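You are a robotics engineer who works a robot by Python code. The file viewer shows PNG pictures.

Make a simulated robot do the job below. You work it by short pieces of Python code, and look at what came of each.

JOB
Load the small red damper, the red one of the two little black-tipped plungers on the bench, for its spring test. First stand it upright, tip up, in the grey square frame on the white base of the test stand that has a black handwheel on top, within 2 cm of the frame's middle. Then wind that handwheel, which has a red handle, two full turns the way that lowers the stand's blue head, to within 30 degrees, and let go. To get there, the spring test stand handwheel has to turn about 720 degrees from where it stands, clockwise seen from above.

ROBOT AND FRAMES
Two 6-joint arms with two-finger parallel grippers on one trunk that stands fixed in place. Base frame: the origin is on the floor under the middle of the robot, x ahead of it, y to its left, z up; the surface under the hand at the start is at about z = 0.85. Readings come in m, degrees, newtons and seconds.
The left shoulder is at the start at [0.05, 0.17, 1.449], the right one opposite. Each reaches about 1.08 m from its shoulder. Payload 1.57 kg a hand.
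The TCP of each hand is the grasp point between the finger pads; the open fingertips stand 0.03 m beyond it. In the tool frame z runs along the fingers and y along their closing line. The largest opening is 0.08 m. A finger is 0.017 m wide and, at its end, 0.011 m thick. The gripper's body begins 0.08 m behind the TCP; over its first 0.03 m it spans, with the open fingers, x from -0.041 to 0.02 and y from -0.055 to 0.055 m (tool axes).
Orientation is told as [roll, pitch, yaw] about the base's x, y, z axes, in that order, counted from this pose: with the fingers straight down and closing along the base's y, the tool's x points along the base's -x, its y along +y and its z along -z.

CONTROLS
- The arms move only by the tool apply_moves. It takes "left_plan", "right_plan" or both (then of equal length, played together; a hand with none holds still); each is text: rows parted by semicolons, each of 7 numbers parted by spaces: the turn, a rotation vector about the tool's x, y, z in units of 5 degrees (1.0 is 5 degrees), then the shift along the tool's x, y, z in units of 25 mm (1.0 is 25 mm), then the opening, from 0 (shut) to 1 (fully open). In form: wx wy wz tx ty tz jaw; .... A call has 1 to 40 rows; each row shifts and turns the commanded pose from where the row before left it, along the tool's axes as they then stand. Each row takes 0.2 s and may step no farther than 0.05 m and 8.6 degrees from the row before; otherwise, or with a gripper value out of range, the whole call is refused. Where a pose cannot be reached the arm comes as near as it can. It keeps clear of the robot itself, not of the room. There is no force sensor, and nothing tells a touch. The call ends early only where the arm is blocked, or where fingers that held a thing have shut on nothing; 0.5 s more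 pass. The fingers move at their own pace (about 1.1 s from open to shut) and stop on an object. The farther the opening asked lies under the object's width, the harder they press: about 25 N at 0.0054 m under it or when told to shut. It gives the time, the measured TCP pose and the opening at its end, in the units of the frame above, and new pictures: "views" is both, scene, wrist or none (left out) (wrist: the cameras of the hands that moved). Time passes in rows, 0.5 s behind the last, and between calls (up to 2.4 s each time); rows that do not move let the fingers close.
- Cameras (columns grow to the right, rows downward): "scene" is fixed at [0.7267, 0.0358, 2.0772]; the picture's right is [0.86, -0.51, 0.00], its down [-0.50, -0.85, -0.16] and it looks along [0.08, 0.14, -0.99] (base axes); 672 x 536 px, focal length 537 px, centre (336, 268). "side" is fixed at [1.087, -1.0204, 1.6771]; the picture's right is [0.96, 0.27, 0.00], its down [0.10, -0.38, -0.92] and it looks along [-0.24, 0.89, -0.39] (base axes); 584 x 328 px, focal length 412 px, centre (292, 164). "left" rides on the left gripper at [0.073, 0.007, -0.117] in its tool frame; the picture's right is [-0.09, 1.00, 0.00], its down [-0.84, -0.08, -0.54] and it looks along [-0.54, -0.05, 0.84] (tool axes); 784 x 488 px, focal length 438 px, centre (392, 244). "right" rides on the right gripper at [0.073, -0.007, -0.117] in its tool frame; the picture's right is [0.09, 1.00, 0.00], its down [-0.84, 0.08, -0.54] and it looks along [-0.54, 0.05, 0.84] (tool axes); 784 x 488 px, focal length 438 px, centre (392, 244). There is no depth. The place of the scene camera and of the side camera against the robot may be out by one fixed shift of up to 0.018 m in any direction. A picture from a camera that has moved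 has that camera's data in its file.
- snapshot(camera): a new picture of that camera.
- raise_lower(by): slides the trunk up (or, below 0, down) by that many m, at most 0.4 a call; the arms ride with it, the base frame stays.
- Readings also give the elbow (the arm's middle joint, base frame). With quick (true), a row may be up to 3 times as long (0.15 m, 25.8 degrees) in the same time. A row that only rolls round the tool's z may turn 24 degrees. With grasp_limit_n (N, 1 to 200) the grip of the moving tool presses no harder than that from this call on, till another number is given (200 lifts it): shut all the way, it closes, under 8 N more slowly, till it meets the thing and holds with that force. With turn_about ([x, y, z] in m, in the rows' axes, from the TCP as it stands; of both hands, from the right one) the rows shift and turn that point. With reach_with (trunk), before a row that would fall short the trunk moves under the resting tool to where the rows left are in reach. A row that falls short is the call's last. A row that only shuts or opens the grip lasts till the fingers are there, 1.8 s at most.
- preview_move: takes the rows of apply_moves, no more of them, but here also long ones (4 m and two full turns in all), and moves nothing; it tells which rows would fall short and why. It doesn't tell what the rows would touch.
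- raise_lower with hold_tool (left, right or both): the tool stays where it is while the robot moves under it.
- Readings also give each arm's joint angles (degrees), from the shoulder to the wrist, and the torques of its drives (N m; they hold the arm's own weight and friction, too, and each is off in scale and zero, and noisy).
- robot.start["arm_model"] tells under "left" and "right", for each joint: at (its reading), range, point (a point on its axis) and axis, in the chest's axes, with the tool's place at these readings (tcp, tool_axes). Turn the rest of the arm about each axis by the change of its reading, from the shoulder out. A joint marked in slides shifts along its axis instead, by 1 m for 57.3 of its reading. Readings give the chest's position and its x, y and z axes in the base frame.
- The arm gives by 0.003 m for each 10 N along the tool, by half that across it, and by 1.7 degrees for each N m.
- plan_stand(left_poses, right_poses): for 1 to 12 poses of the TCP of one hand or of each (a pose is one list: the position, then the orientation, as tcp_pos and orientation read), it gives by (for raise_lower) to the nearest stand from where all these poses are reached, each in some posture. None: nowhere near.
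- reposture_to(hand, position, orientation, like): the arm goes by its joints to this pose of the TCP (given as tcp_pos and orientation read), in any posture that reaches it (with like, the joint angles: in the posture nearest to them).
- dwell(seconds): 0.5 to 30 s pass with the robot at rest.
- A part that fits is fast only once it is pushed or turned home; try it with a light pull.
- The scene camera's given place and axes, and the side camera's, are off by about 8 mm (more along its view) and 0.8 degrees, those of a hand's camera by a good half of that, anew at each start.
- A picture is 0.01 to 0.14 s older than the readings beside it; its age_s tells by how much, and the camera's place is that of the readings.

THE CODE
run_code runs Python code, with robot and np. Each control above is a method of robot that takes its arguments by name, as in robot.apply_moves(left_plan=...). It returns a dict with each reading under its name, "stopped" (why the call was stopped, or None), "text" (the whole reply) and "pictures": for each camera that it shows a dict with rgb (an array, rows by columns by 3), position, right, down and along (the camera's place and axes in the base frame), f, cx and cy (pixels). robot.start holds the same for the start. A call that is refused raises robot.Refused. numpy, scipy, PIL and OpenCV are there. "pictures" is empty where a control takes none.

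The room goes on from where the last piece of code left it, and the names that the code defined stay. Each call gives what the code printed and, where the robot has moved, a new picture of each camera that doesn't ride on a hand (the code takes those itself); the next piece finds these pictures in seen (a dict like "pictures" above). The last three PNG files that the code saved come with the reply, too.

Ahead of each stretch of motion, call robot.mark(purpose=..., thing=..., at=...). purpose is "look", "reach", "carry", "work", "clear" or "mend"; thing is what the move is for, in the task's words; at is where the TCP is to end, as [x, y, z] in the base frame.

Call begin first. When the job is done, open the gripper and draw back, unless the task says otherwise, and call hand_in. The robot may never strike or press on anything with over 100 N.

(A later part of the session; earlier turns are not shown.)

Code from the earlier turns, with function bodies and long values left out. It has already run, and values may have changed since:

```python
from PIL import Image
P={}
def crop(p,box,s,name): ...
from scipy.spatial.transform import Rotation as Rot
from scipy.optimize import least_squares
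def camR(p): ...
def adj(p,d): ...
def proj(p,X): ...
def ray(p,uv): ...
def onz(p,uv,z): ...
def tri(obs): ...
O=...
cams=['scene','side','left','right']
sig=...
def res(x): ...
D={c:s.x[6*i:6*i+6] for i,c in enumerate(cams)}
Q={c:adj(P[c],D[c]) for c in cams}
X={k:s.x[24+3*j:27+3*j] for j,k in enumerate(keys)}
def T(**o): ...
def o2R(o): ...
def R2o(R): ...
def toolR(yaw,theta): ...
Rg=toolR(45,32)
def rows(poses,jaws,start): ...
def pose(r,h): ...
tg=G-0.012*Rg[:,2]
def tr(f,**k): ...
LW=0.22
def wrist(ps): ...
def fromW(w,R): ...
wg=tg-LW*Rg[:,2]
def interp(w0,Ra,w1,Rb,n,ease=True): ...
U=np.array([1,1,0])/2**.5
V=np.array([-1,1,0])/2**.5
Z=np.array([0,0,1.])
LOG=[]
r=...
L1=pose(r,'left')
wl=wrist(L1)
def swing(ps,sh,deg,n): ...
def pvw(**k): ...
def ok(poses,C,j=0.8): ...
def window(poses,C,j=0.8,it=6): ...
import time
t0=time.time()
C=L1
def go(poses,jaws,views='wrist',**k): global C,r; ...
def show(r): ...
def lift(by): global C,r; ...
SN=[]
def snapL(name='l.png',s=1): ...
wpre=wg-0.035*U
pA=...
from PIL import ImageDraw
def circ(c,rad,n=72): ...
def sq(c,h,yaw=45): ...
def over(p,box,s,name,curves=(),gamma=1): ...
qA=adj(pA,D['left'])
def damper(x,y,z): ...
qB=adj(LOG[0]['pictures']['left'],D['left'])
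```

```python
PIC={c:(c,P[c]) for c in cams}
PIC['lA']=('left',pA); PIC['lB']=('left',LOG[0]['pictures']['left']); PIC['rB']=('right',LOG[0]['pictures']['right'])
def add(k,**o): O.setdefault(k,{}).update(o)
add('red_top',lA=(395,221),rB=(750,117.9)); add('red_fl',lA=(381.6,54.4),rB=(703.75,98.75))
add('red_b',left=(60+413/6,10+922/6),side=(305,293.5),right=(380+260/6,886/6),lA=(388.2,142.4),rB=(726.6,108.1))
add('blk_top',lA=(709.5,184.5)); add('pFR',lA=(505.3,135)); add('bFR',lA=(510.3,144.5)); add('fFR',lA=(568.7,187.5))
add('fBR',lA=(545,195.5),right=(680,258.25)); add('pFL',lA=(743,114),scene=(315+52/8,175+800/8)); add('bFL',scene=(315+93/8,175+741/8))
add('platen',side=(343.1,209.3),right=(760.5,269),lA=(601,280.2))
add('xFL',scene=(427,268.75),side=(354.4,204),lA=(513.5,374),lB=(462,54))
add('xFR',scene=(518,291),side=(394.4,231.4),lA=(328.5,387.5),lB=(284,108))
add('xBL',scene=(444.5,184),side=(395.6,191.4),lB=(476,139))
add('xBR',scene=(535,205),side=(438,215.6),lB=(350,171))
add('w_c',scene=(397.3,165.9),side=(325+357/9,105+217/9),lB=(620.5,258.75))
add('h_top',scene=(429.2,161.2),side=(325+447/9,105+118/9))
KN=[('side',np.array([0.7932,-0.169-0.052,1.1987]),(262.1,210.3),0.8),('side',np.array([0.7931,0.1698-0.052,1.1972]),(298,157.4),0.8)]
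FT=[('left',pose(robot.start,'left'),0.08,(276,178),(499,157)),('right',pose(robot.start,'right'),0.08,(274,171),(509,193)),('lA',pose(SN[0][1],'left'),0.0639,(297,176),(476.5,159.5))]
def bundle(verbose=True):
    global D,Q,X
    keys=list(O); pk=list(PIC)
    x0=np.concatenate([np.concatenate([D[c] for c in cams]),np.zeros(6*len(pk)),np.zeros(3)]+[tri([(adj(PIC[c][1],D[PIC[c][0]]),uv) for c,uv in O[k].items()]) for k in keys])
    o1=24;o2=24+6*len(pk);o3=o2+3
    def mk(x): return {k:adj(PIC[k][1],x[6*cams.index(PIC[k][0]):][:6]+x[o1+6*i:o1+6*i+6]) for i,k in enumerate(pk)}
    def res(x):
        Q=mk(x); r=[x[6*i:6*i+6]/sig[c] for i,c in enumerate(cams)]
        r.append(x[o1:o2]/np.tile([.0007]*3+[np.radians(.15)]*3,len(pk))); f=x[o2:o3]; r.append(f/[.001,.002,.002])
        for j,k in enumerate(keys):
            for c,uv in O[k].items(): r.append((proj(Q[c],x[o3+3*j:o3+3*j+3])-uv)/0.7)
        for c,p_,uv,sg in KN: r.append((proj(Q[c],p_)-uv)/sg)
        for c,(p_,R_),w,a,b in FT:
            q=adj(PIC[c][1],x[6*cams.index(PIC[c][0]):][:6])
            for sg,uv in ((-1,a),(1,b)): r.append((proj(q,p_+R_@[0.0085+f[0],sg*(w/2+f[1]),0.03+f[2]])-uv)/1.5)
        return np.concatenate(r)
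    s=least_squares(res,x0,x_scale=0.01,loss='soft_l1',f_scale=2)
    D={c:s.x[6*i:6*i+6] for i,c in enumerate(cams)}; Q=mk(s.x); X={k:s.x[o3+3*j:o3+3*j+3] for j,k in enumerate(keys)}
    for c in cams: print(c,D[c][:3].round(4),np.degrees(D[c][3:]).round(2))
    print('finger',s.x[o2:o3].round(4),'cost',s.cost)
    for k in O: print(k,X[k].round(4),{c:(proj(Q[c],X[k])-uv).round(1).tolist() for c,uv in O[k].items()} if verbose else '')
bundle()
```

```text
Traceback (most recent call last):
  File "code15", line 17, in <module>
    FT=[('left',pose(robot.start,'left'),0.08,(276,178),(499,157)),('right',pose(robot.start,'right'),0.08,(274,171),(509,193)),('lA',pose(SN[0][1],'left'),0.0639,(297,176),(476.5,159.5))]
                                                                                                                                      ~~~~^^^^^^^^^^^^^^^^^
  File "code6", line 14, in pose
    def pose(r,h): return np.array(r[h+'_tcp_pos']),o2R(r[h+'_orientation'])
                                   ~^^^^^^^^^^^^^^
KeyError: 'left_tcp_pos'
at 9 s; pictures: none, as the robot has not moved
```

```python
FT=[('left',pose(robot.start,'left'),0.08,(276,178),(499,157)),('right',pose(robot.start,'right'),0.08,(274,171),(509,193)),('lA',pose(LOG[-1],'left'),0.0639,(297,176),(476.5,159.5))]
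for c,(p_,R_),*_ in FT: print(c,(R_.T@(PIC[c][1]['position']-p_)).round(4))
def bundle(verbose=True):
    global D,Q,X
    keys=list(O); pk=list(PIC)
    x0=np.concatenate([np.concatenate([D[c] for c in cams]),np.zeros(6*len(pk)),np.zeros(3)]+[tri([(adj(PIC[c][1],D[PIC[c][0]]),uv) for c,uv in O[k].items()]) for k in keys])
    o1=24;o2=24+6*len(pk);o3=o2+3
    def mk(x): return {k:adj(PIC[k][1],x[6*cams.index(PIC[k][0]):][:6]+x[o1+6*i:o1+6*i+6]) for i,k in enumerate(pk)}
    def res(x):
        Q=mk(x); r=[x[6*i:6*i+6]/sig[c] for i,c in enumerate(cams)]
        r.append(x[o1:o2]/np.tile([.0007]*3+[np.radians(.15)]*3,len(pk))); f=x[o2:o3]; r.append(f/[.001,.002,.002])
        for j,k in enumerate(keys):
            for c,uv in O[k].items(): r.append((proj(Q[c],x[o3+3*j:o3+3*j+3])-uv)/0.7)
        for c,p_,uv,sg in KN: r.append((proj(Q[c],p_)-uv)/sg)
        for c,(p_,R_),w,a,b in FT:
            q=adj(PIC[c][1],x[6*cams.index(PIC[c][0]):][:6])
            for sg,uv in ((-1,a),(1,b)): r.append((proj(q,p_+R_@[0.0085+f[0],sg*(w/2+f[1]),0.03+f[2]])-uv)/1.5)
        return np.concatenate(r)
    s=least_squares(res,x0,x_scale=0.01,loss='soft_l1',f_scale=2)
    D={c:s.x[6*i:6*i+6] for i,c in enumerate(cams)}; Q=mk(s.x); X={k:s.x[o3+3*j:o3+3*j+3] for j,k in enumerate(keys)}
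    for c in cams: print(c,D[c][:3].round(4),np.degrees(D[c][3:]).round(2))
    print('finger',s.x[o2:o3].round(4),'cost',s.cost)
    for k in O: print(k,X[k].round(4),{c:(proj(Q[c],X[k])-uv).round(1).tolist() for c,uv in O[k].items()} if verbose else '')
bundle()
```

```text
left [ 0.0727  0.0054 -0.1183]
right [ 0.072  -0.0085 -0.1155]
lA [ 0.0711  0.0062 -0.1168]
scene [ 0.006  -0.0095  0.0054] [ 0.47  0.45 -0.03]
side [-0.0024 -0.0014 -0.0049] [ 0.02  0.15 -0.15]
left [ 0.0023  0.0014 -0.    ] [-0.09 -0.02  0.18]
right [ 0.0028 -0.0034  0.0064] [ 0.04 -0.07 -0.28]
finger [-0.0003  0.0006 -0.0006] cost 33.54221480629887
red_top [ 0.8811 -0.1274  0.9272] {'left': [-0.2, 0.6], 'right': [-0.2, -0.1], 'side': [0.3, -0.0], 'scene': [0.4, 0.3], 'lA': [0.4, -0.2], 'rB': [-0.0, 0.2]}
red_fl [ 0.881  -0.1279  0.8558] {'left': [0.0, -0.0], 'right': [0.0, 0.3], 'side': [0.0, -0.5], 'scene': [-0.5, 0.2], 'lA': [-0.2, -0.1], 'rB': [0.2, -0.3]}
blk_top [ 0.7745 -0.1015  0.9264] {'left': [0.1, -0.3], 'right': [-0.0, -0.2], 'side': [0.2, -0.1], 'scene': [0.7, -0.1], 'lA': [-0.0, 0.0]}
blk_fl [ 0.7744 -0.1022  0.8544] {'left': [-0.1, -0.4], 'right': [-0.0, 0.5], 'side': [0.0, 0.2], 'scene': [-0.4, -0.1]}
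bFL [0.8325 0.2262 0.8591] {'left': [0.1, -0.6], 'right': [-0.1, 0.7], 'scene': [0.2, 0.3]}
bFR [0.962  0.0974 0.8583] {'right': [-0.6, -0.1], 'scene': [-0.1, -0.8], 'lA': [0.3, 0.1]}
bBR [1.0913 0.2285 0.8548] {'right': [0.1, -0.1], 'scene': [0.2, 0.0]}
bBL [0.9582 0.3523 0.8621] {'left': [-0.3, 0.1], 'scene': [-0.5, -0.5]}
pFL [0.814  0.2189 0.8536] {'left': [-0.1, -0.0], 'right': [0.2, -0.1], 'side': [-0.2, -0.4], 'lA': [-0.2, -0.1], 'scene': [-0.0, 0.1]}
pFR [0.9548 0.0783 0.8531] {'left': [0.3, -0.2], 'right': [0.1, 0.5], 'scene': [-0.2, 0.5], 'side': [-1.0, 0.3], 'lA': [-0.2, 0.0]}
pBL [0.9653 0.3723 0.8582] {'left': [-0.2, 0.1], 'scene': [-0.3, -0.2]}
fFL [0.879  0.1972 0.9019] {'left': [0.1, 0.3], 'right': [-0.1, -0.5], 'scene': [0.3, -0.1], 'side': [-0.2, -0.5]}
fFR [0.933  0.1449 0.9002] {'left': [-0.3, 1.7], 'right': [0.7, -0.3], 'scene': [1.3, 0.4], 'side': [0.1, 0.6], 'lA': [0.7, -0.5]}
fBL [0.9324 0.2504 0.9025] {'left': [0.0, -0.3], 'right': [-0.2, 0.3], 'side': [-0.0, -0.4]}
h_top [1.0096 0.2192 1.3141] {'scene': [0.1, -0.1], 'side': [-0.2, 0.0]}
w_c [0.979  0.2499 1.265 ] {'scene': [-0.3, -0.1], 'side': [-0.3, 0.4], 'lB': [-0.2, 0.2]}
red_b [ 0.8811 -0.128   0.8936] {'left': [0.4, -0.1], 'side': [0.1, 0.1], 'right': [0.2, -0.7], 'lA': [-0.1, 0.3], 'rB': [-0.3, 0.2]}
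fBR [0.9862 0.1974 0.9011] {'lA': [-0.1, 0.0], 'right': [0.1, -0.1]}
platen [0.9335 0.1997 0.9945] {'side': [0.4, -0.3], 'right': [0.1, -0.3], 'lA': [-0.2, 0.1]}
xFL [0.9785 0.0986 1.0721] {'scene': [-0.7, -0.8], 'side': [-0.1, 0.5], 'lA': [-0.1, 0.3], 'lB': [-0.3, -0.2]}
xFR [ 1.1036 -0.027   1.0732] {'scene': [0.0, 0.4], 'side': [0.0, 0.2], 'lA': [-0.1, -0.1], 'lB': [0.3, 0.1]}
xBL [1.0986 0.2183 1.075 ] {'scene': [1.7, 0.4], 'side': [0.6, -0.0], 'lB': [1.0, -0.3]}
xBR [1.224  0.0979 1.0729] {'scene': [-1.1, -0.0], 'side': [0.6, -0.3], 'lB': [-0.5, 0.1]}
at 9 s; pictures: none, as the robot has not moved
```

```python
meas=(np.array(LOG[-1]['left_tcp_pos'])+np.array(LOG[-2]['left_tcp_pos'])-[0,0,0.4])/2
C=(meas,C[1])
G=np.array([0.881,-0.1278,0.8827]); tg=G-0.011*Rg[:,2]
robot.mark(purpose='reach',thing='small red damper',at=tg.round(4).tolist())
lift(round(tg[2]-C[0][2],4))
pC=snapL('a.png',1)
w0=wrist(C); w1=tg-LW*Rg[:,2]; w1[2]=w0[2]
go(interp(w0,C[1],w1,Rg,4),0.7,views='none')
pD=snapL(s=2)
```

```text
time_s: 10.1
left_tcp_pos: [0.8457, -0.165, 0.8876]
left_orientation: [0.0, -58.2, 45.1]
left_grip_width: 0.0639
left_joint angles: [-35.0, 0.0, 10.5, 13.0, -57.7, -81.5, 84.8]
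left_joint torques: [0.33, 0.05, -0.23, -0.11, -0.9, 0.13, -0.03]
right_tcp_pos: [0.7439, -0.4392, 0.7844]
trunk travel left (down, up): [-0.512, 0.458]
chest position: [0.0005, -0.0011, 1.0055]
chest axes: [[1.0, 0.0, -0.0009], [0.0, 1.0, 0.0011], [0.0009, -0.0011, 1.0]] 
stopped: None  cmd [ 0.8456 -0.1645  0.8886] [  0. -58.  45.]
time_s: 11.3
left_tcp_pos: [0.8735, -0.1336, 0.888]
left_orientation: [0.0, -58.0, 44.9]
left_grip_width: 0.056
left_joint angles: [-32.1, 0.0, 10.7, 13.2, -57.3, -79.1, 83.1]
left_joint torques: [-0.21, -0.01, -0.28, 0.02, -0.78, 0.18, -0.02]
right_tcp_pos: [0.7438, -0.4382, 0.7854]
trunk travel left (down, up): [-0.512, 0.458]
chest position: [0.0007, -0.0019, 1.0065]
chest axes: [[1.0, -0.0001, -0.0009], [0.0001, 1.0, 0.0009], [0.0009, -0.0009, 1.0]] 
stopped: None  cmd [ 0.8744 -0.1344  0.8886] [ -0. -58.  45.]
at 11 s; pictures: scene, side, a.png, l.png
```

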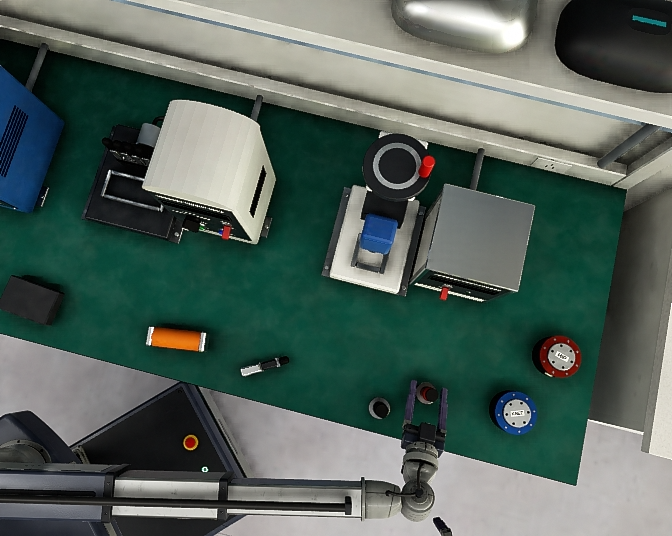

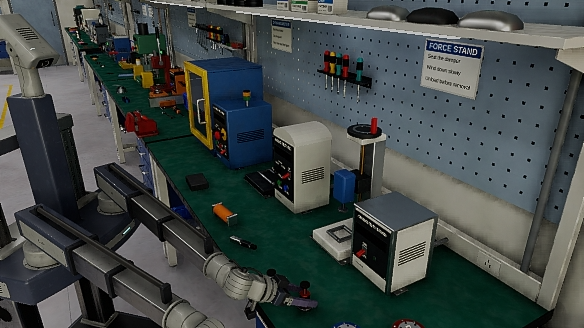

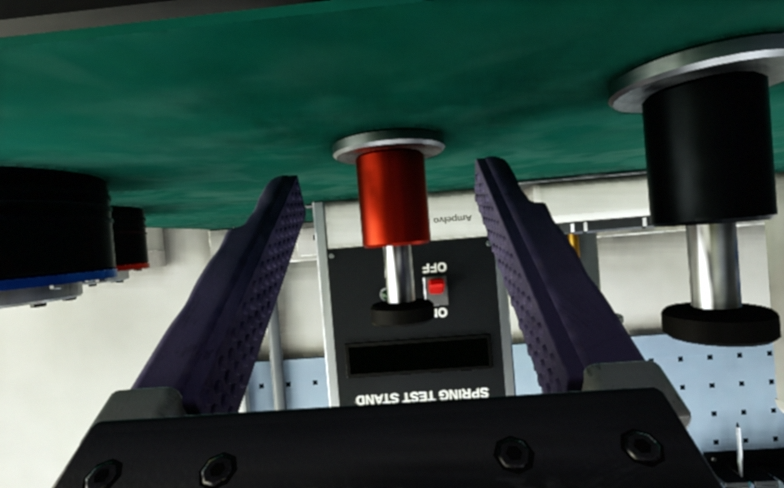

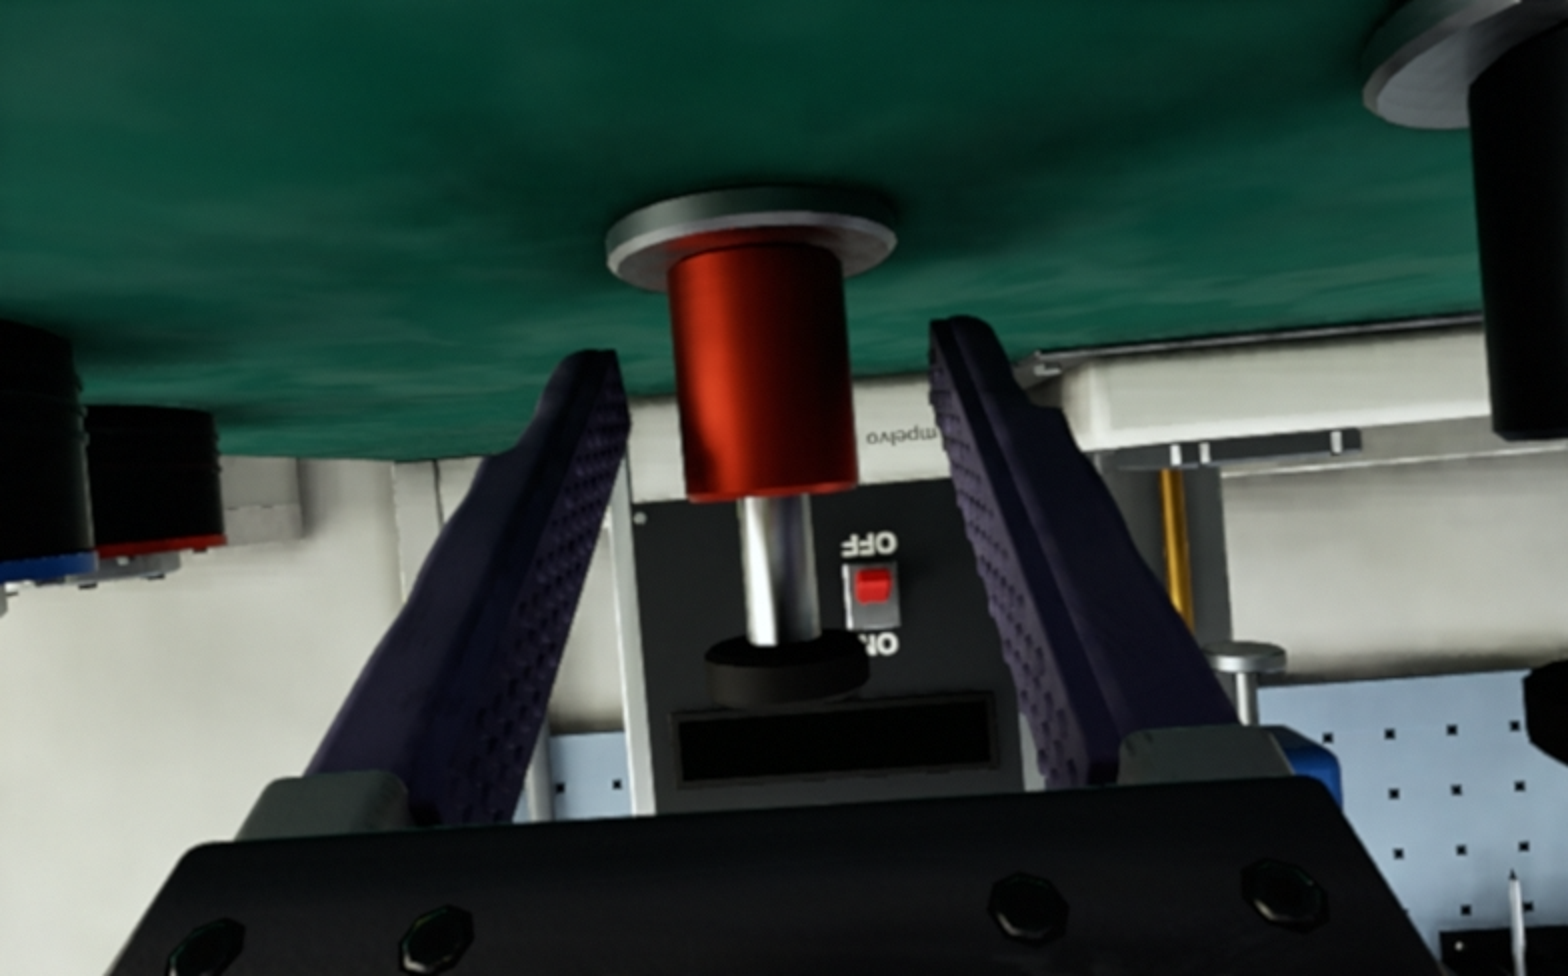

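```python
p1=C[0]-0.002*V
robot.mark(purpose='reach',thing='small red damper',at=p1.round(4).tolist())
go([(p1,Rg),(p1,Rg)],[0.5,0],views='none',grasp_limit_n=22)
pE=snapL('a.png',2); rGrasp=r; Cgrasp=C
if 0.022<r['left_grip_width']<0.034:
    robot.mark(purpose='carry',thing='small red damper',at=[0.926,0.191,0.931])
    lift(0.085)
    pF=snapL(s=2)
```

```text
time_s: 12.5
left_tcp_pos: [0.8754, -0.1345, 0.8884]
left_orientation: [0.0, -57.8, 45.2]
left_grip_width: 0.0294
left_joint angles: [-32.2, 0.0, 10.8, 13.3, -57.3, -79.2, 83.3]
left_joint torques: [-0.66, 0.05, 1.8, 1.81, -0.72, 0.39, 0.03]
right_tcp_pos: [0.7437, -0.4382, 0.7856]
trunk travel left (down, up): [-0.512, 0.458]
chest position: [0.0005, -0.0018, 1.0065]
chest axes: [[1.0, 0.0, -0.0007], [0.0, 1.0, 0.0009], [0.0007, -0.0009, 1.0]] 
stopped: None  cmd [ 0.8758 -0.1358  0.8886] [ -0. -58.  45.]
time_s: 14.1
left_tcp_pos: [0.877, -0.1355, 0.9731]
left_orientation: [-0.3, -58.0, 45.2]
left_grip_width: 0.0294
left_joint angles: [-32.2, 0.0, 10.7, 13.3, -57.3, -79.1, 83.4]
left_joint torques: [-0.13, -0.01, -0.25, 0.09, -1.3, 0.11, 0.0]
right_tcp_pos: [0.7442, -0.4386, 0.8701]
trunk travel left (down, up): [-0.597, 0.373]
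chest position: [0.0008, -0.0008, 1.0907]
chest axes: [[1.0, 0.0, -0.0011], [0.0, 1.0, 0.001], [0.0011, -0.001, 1.0]] 
stopped: None  cmd [ 0.8758 -0.1358  0.9736] [ -0. -58.  45.]
at 14 s; pictures: scene, side, a.png, l.png
```

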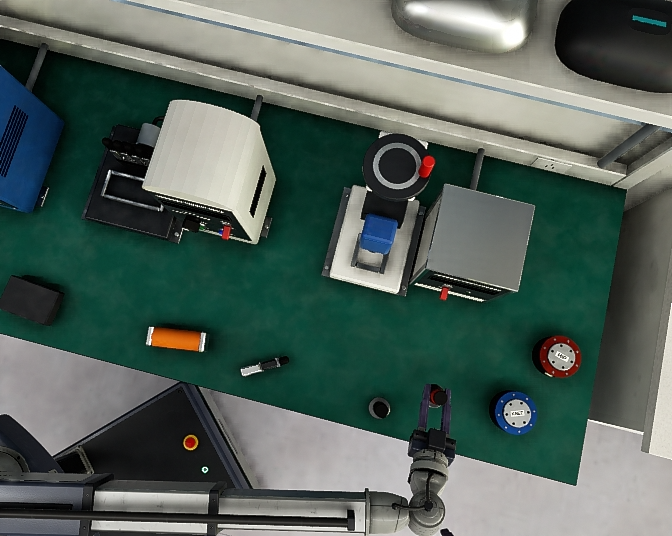

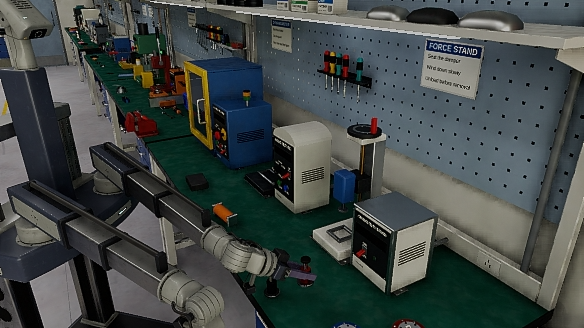

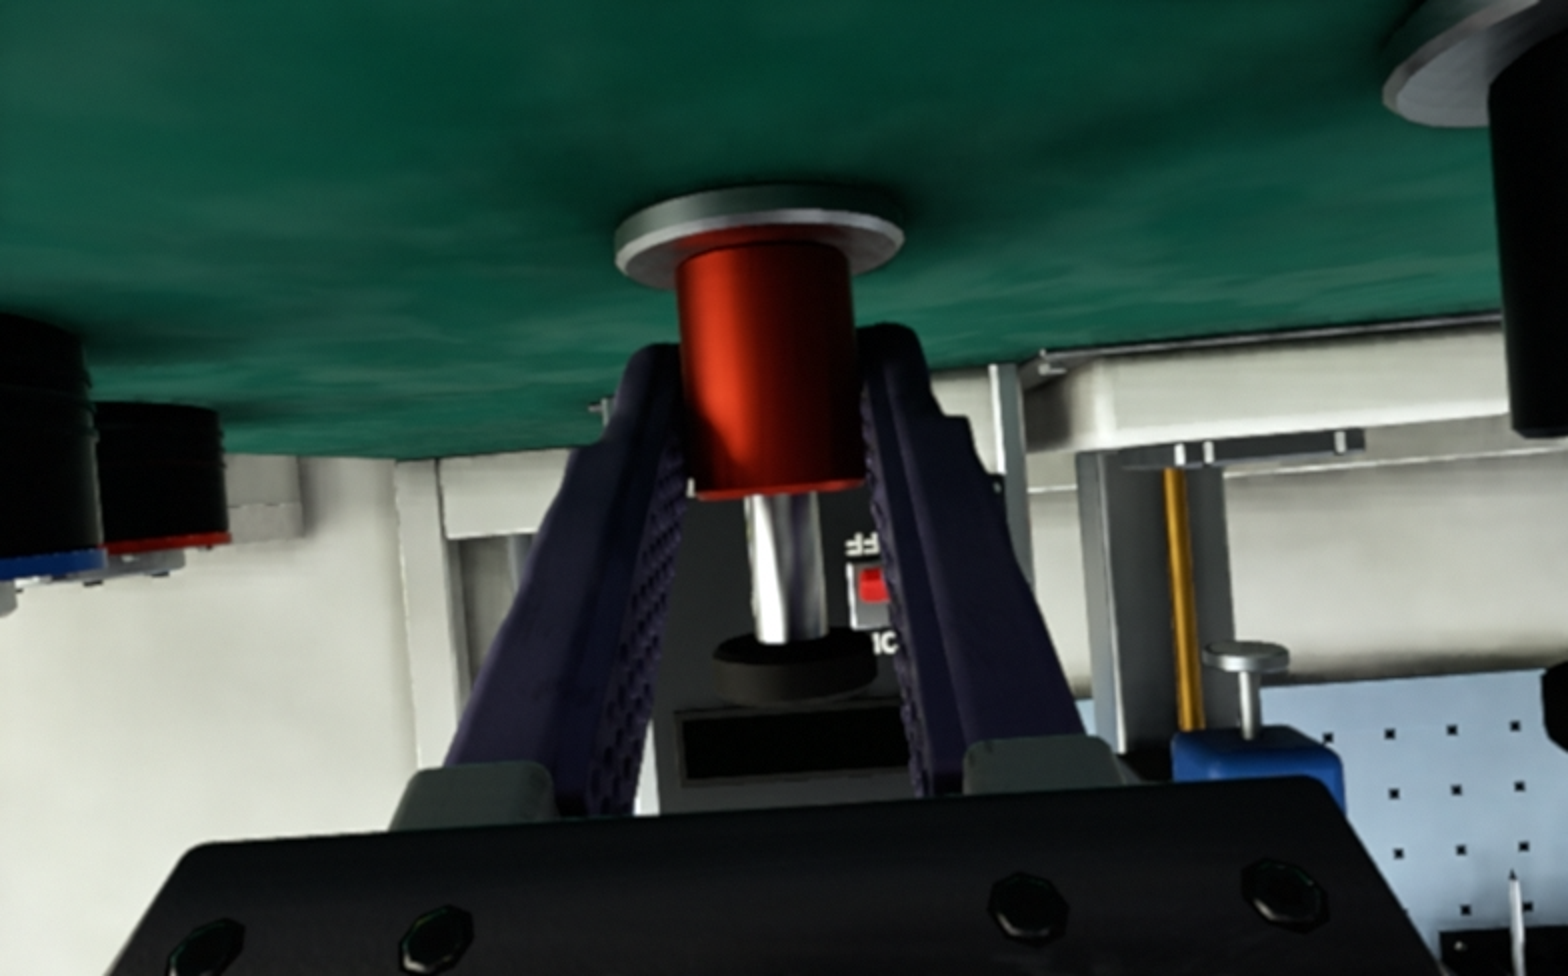

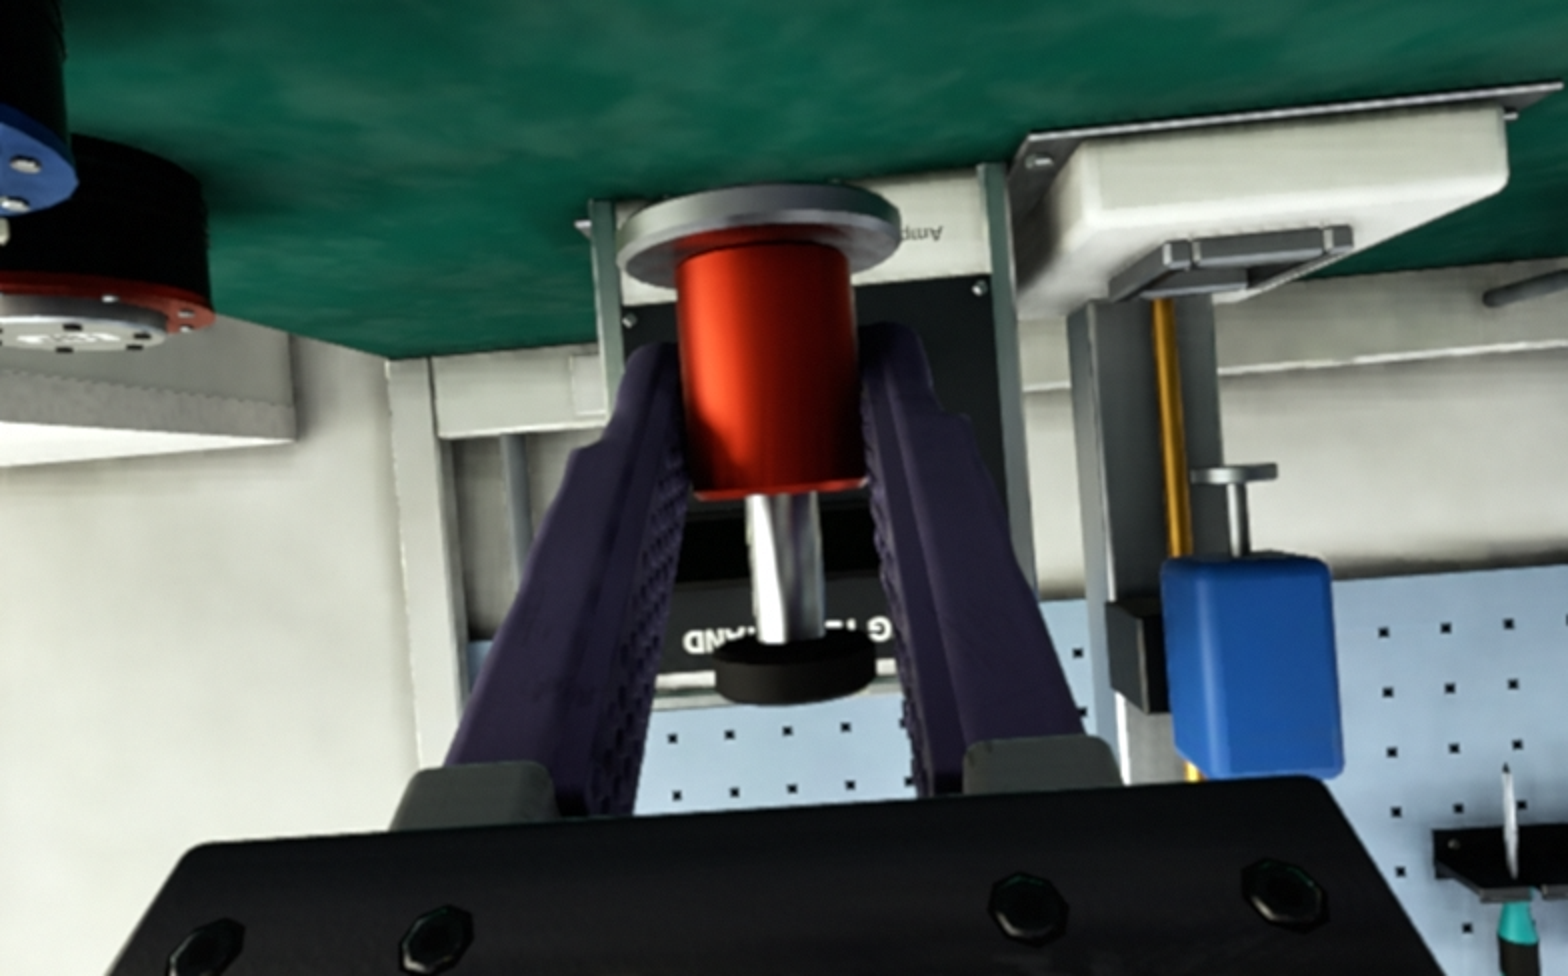

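```python
F=np.array([0.9326,0.1976,0])
off=0.011*Rg[:,2]
end=F-0.065*U-off; end[2]=C[0][2]
ctrl=end-0.09*U
n=12; ps=[]
for i in range(1,n+1):
    s=i/n; s=0.25*s+0.75*(3*s*s-2*s**3)
    ps.append(((1-s)**2*C[0]+2*s*(1-s)*ctrl+s*s*end,Rg))
wd=window(ps,C,0); print(wd*1000)
ps=[(p+Z*wd.mean()*(i+1)/n,R_) for i,(p,R_) in enumerate(ps)]
robot.mark(purpose='carry',thing='small red damper',at=[0.926,0.191,0.931])
go(ps,0,views='none')
pG=snapL(s=2)
```

```text
[-3.5625  3.3125]
time_s: 17.1
left_tcp_pos: [0.8804, 0.1444, 0.9748]
left_orientation: [-0.3, -58.0, 45.2]
left_grip_width: 0.0294
left_joint angles: [-12.6, 0.0, 7.9, 10.2, -53.5, -62.9, 71.7]
left_joint torques: [-0.31, -0.01, -0.26, -0.18, -1.12, 0.36, 0.04]
right_tcp_pos: [0.7441, -0.4382, 0.8704]
trunk travel left (down, up): [-0.597, 0.373]
chest position: [0.0014, -0.0007, 1.0921]
chest axes: [[1.0, 0.0, -0.001], [0.0, 1.0, 0.0005], [0.001, -0.0005, 1.0]] 
stopped: None  cmd [0.88   0.145  0.9734] [ -0. -58.  45.]
at 17 s; pictures: scene, side, l.png
```

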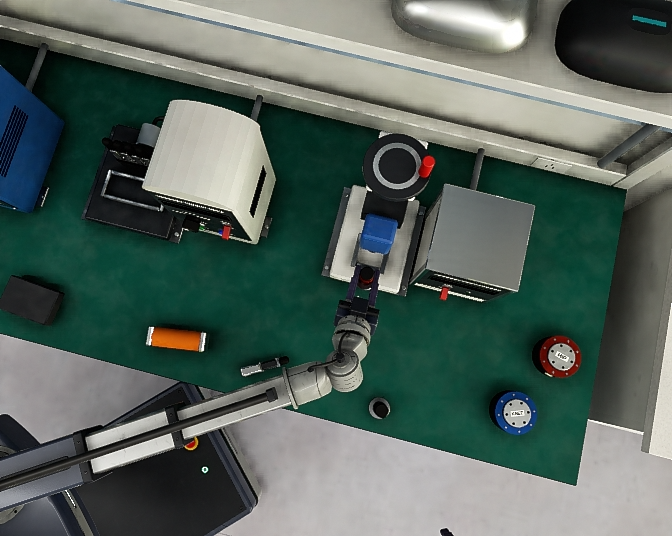

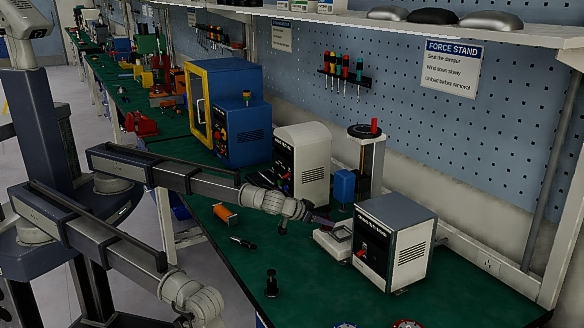

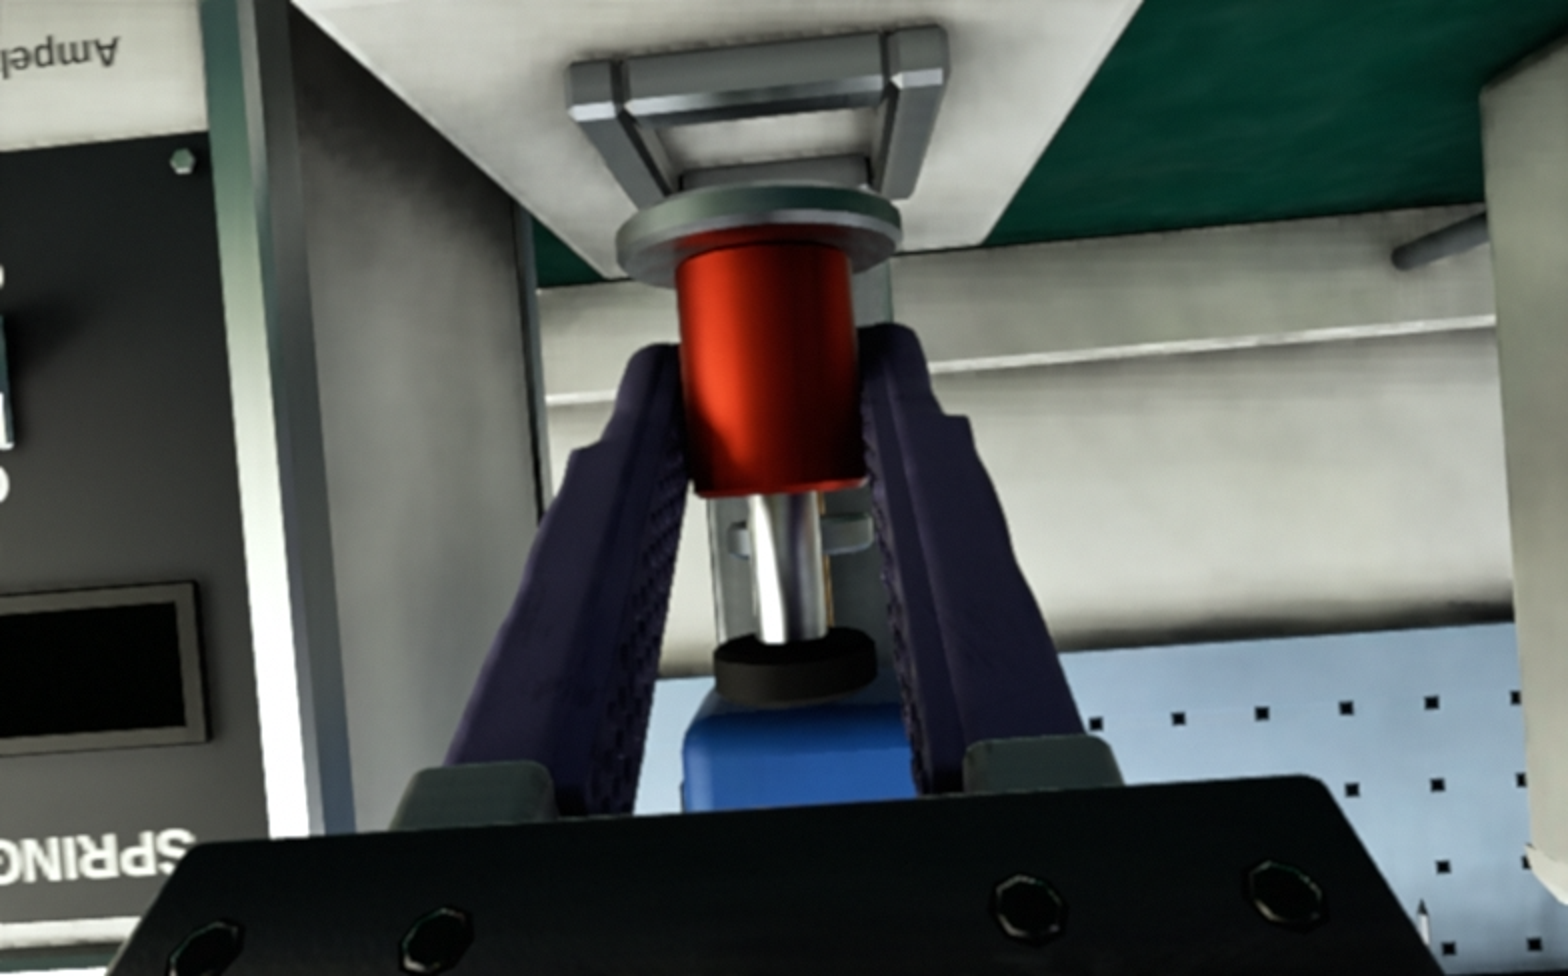

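```python
qG=adj(pG,D['left']); print(qG['position'],qG['along'])
def damper(x,y,z,H=0.077): return [circ([x,y,z+h],rad) for h,rad in [(0,.024),(.006,.024),(.006,.015),(.044,.015),(H-.008,.0135),(H,.0135)]]
mp=pose(r,'left'); g=mp[0]+off; print(g)
cv=damper(g[0],g[1],g[2]-0.0332)+[sq([F[0],F[1],0.901],0.038),sq([F[0],F[1],0.891],0.038),sq([F[0],F[1],0.891],0.028),circ([F[0],F[1],0.9885],0.018),circ([F[0],F[1],0.9945],0.018)]
over(qG,(270,0,490,180),6,'l.png',cv,0.7)
over(qG,(310,200,490,380),6,'r.png',cv,0.6)
qF=adj(pF,D['left'])
over(qF,(530,90,700,290),6,'a.png',cv[6:],0.8)
```

```text
[0.77736665 0.05369839 0.97648047] [0.7403939  0.67202123 0.01429448]
[0.88699627 0.15099627 0.96897089]
at 17 s; pictures: l.png, r.png, a.png
```

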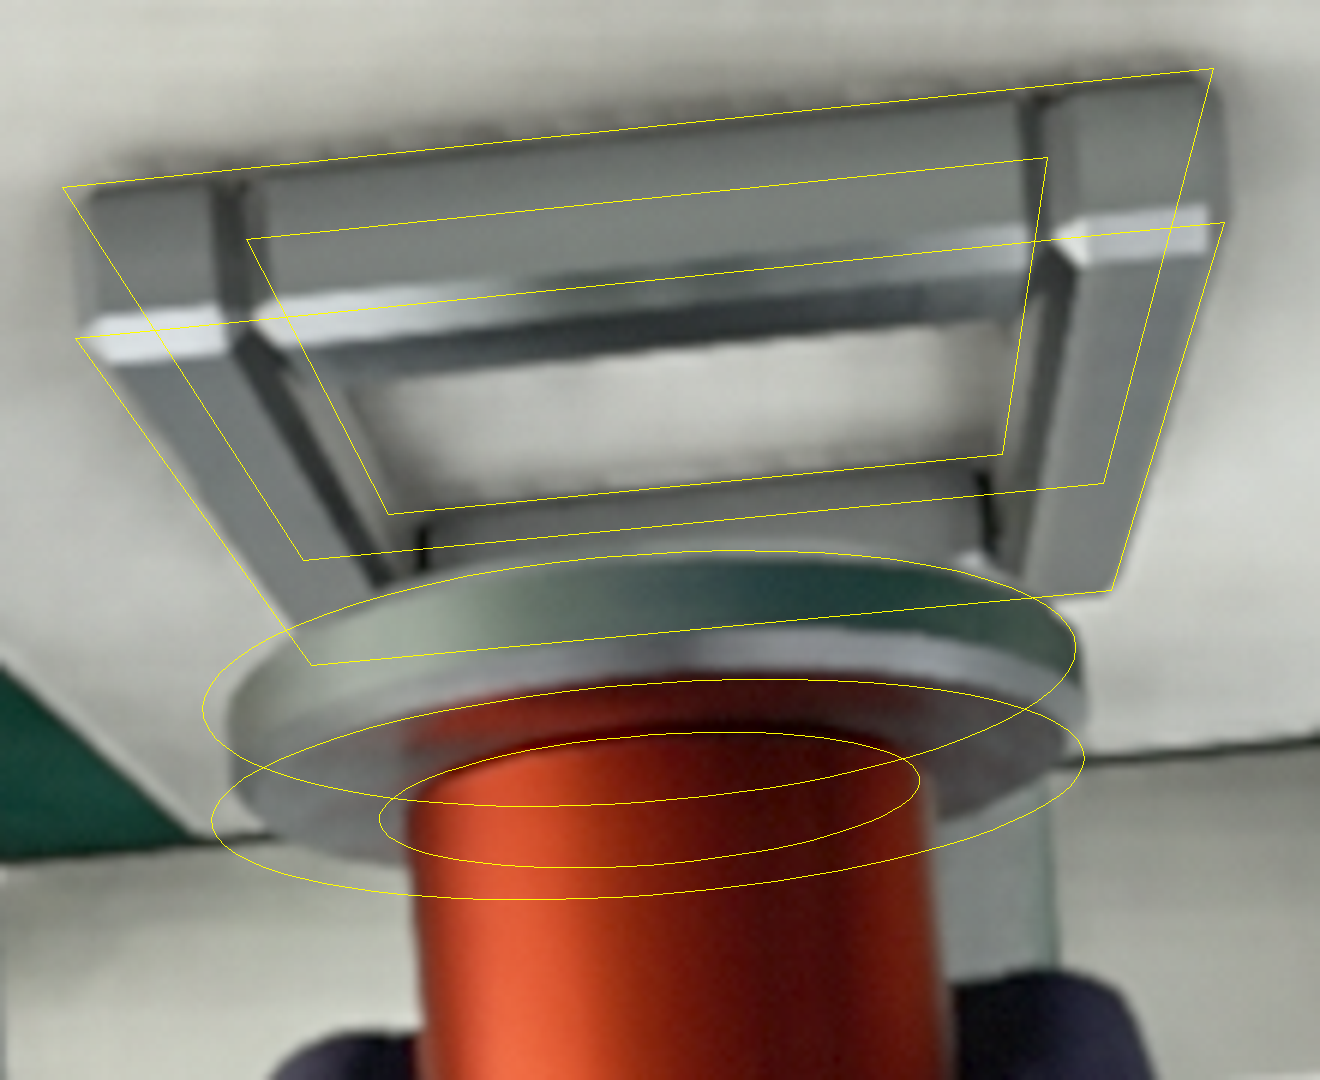

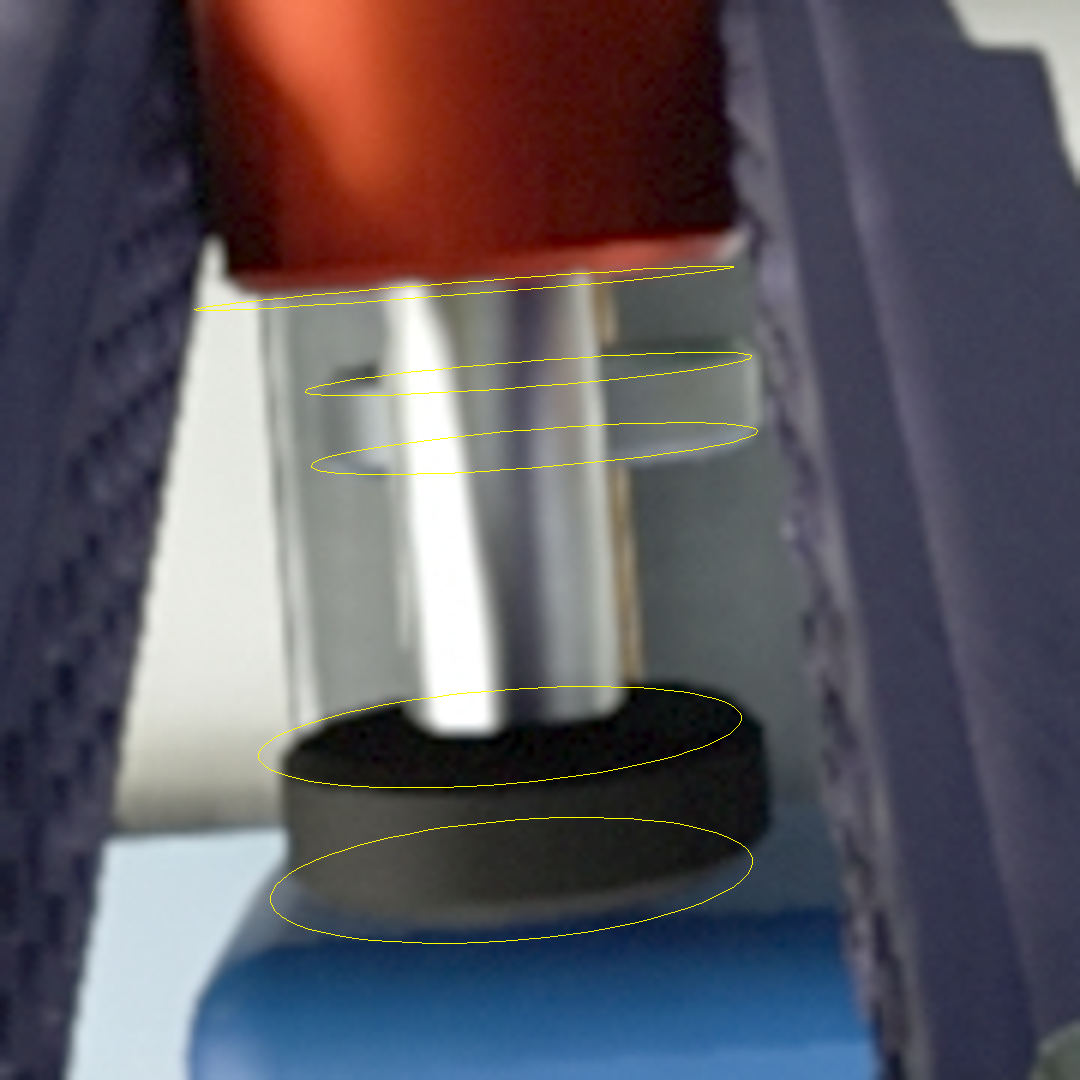

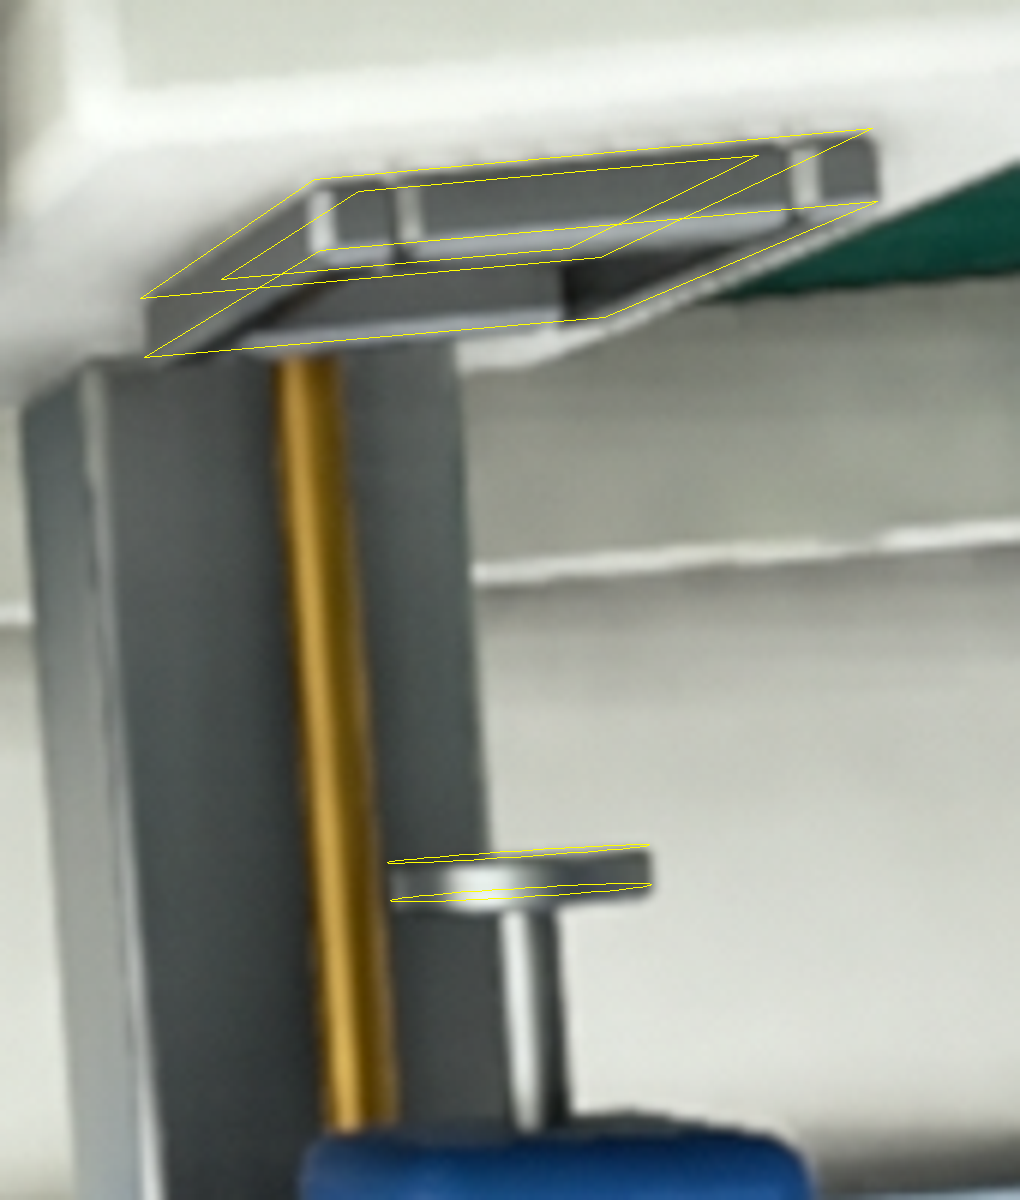

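```python
robot.mark(purpose='carry',thing='small red damper',at=[0.926,0.191,0.930])
lift(-0.029)
pH=snapL('a.png',1)
w0=wrist(C)
go(interp(w0,Rg,w0+0.065*U,Rg,6),0,views='none')
pI=snapL('l.png',2)
qI=adj(pI,D['left']); g=pose(r,'left')[0]+off; print(g)
stand=[sq([F[0],F[1],0.901],0.038),sq([F[0],F[1],0.891],0.038),sq([F[0],F[1],0.901],0.028),circ([F[0],F[1],0.9885],0.018),circ([F[0],F[1],0.9945],0.018)]
over(qI,(230,20,540,390),4,'r.png',damper(g[0],g[1],g[2]-0.0332,0.076)+stand,0.7)
```

```text
time_s: 18.1
left_tcp_pos: [0.8812, 0.1445, 0.9445]
left_orientation: [-0.4, -58.0, 45.3]
left_grip_width: 0.0294
left_joint angles: [-12.6, 0.0, 7.9, 10.2, -53.6, -62.9, 71.8]
left_joint torques: [-0.34, 0.01, 0.3, 0.08, -0.98, 0.28, -0.04]
right_tcp_pos: [0.7448, -0.4384, 0.8403]
trunk travel left (down, up): [-0.568, 0.402]
chest position: [0.0012, -0.0007, 1.0617]
chest axes: [[1.0, 0.0, -0.0009], [0.0, 1.0, 0.0005], [0.0009, -0.0005, 1.0]] 
stopped: None  cmd [0.88   0.145  0.9444] [ -0. -58.  45.]
time_s: 19.9
left_tcp_pos: [0.9255, 0.1918, 0.9456]
left_orientation: [-0.4, -58.0, 45.3]
left_grip_width: 0.0294
left_joint angles: [-8.5, 0.0, 8.9, 11.2, -52.3, -59.6, 68.9]
left_joint torques: [-0.17, 0.03, -0.23, -0.24, -1.03, 0.45, 0.01]
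right_tcp_pos: [0.7449, -0.4384, 0.8403]
trunk travel left (down, up): [-0.568, 0.402]
chest position: [0.0013, -0.0007, 1.0616]
chest axes: [[1.0, 0.0, -0.001], [0.0, 1.0, 0.0005], [0.001, -0.0005, 1.0]] 
stopped: None  cmd [0.926  0.191  0.9444] [ -0. -58.  45.]
[0.93209627 0.19839627 0.93977089]
at 20 s; pictures: scene, side, a.png, l.png, r.png
```

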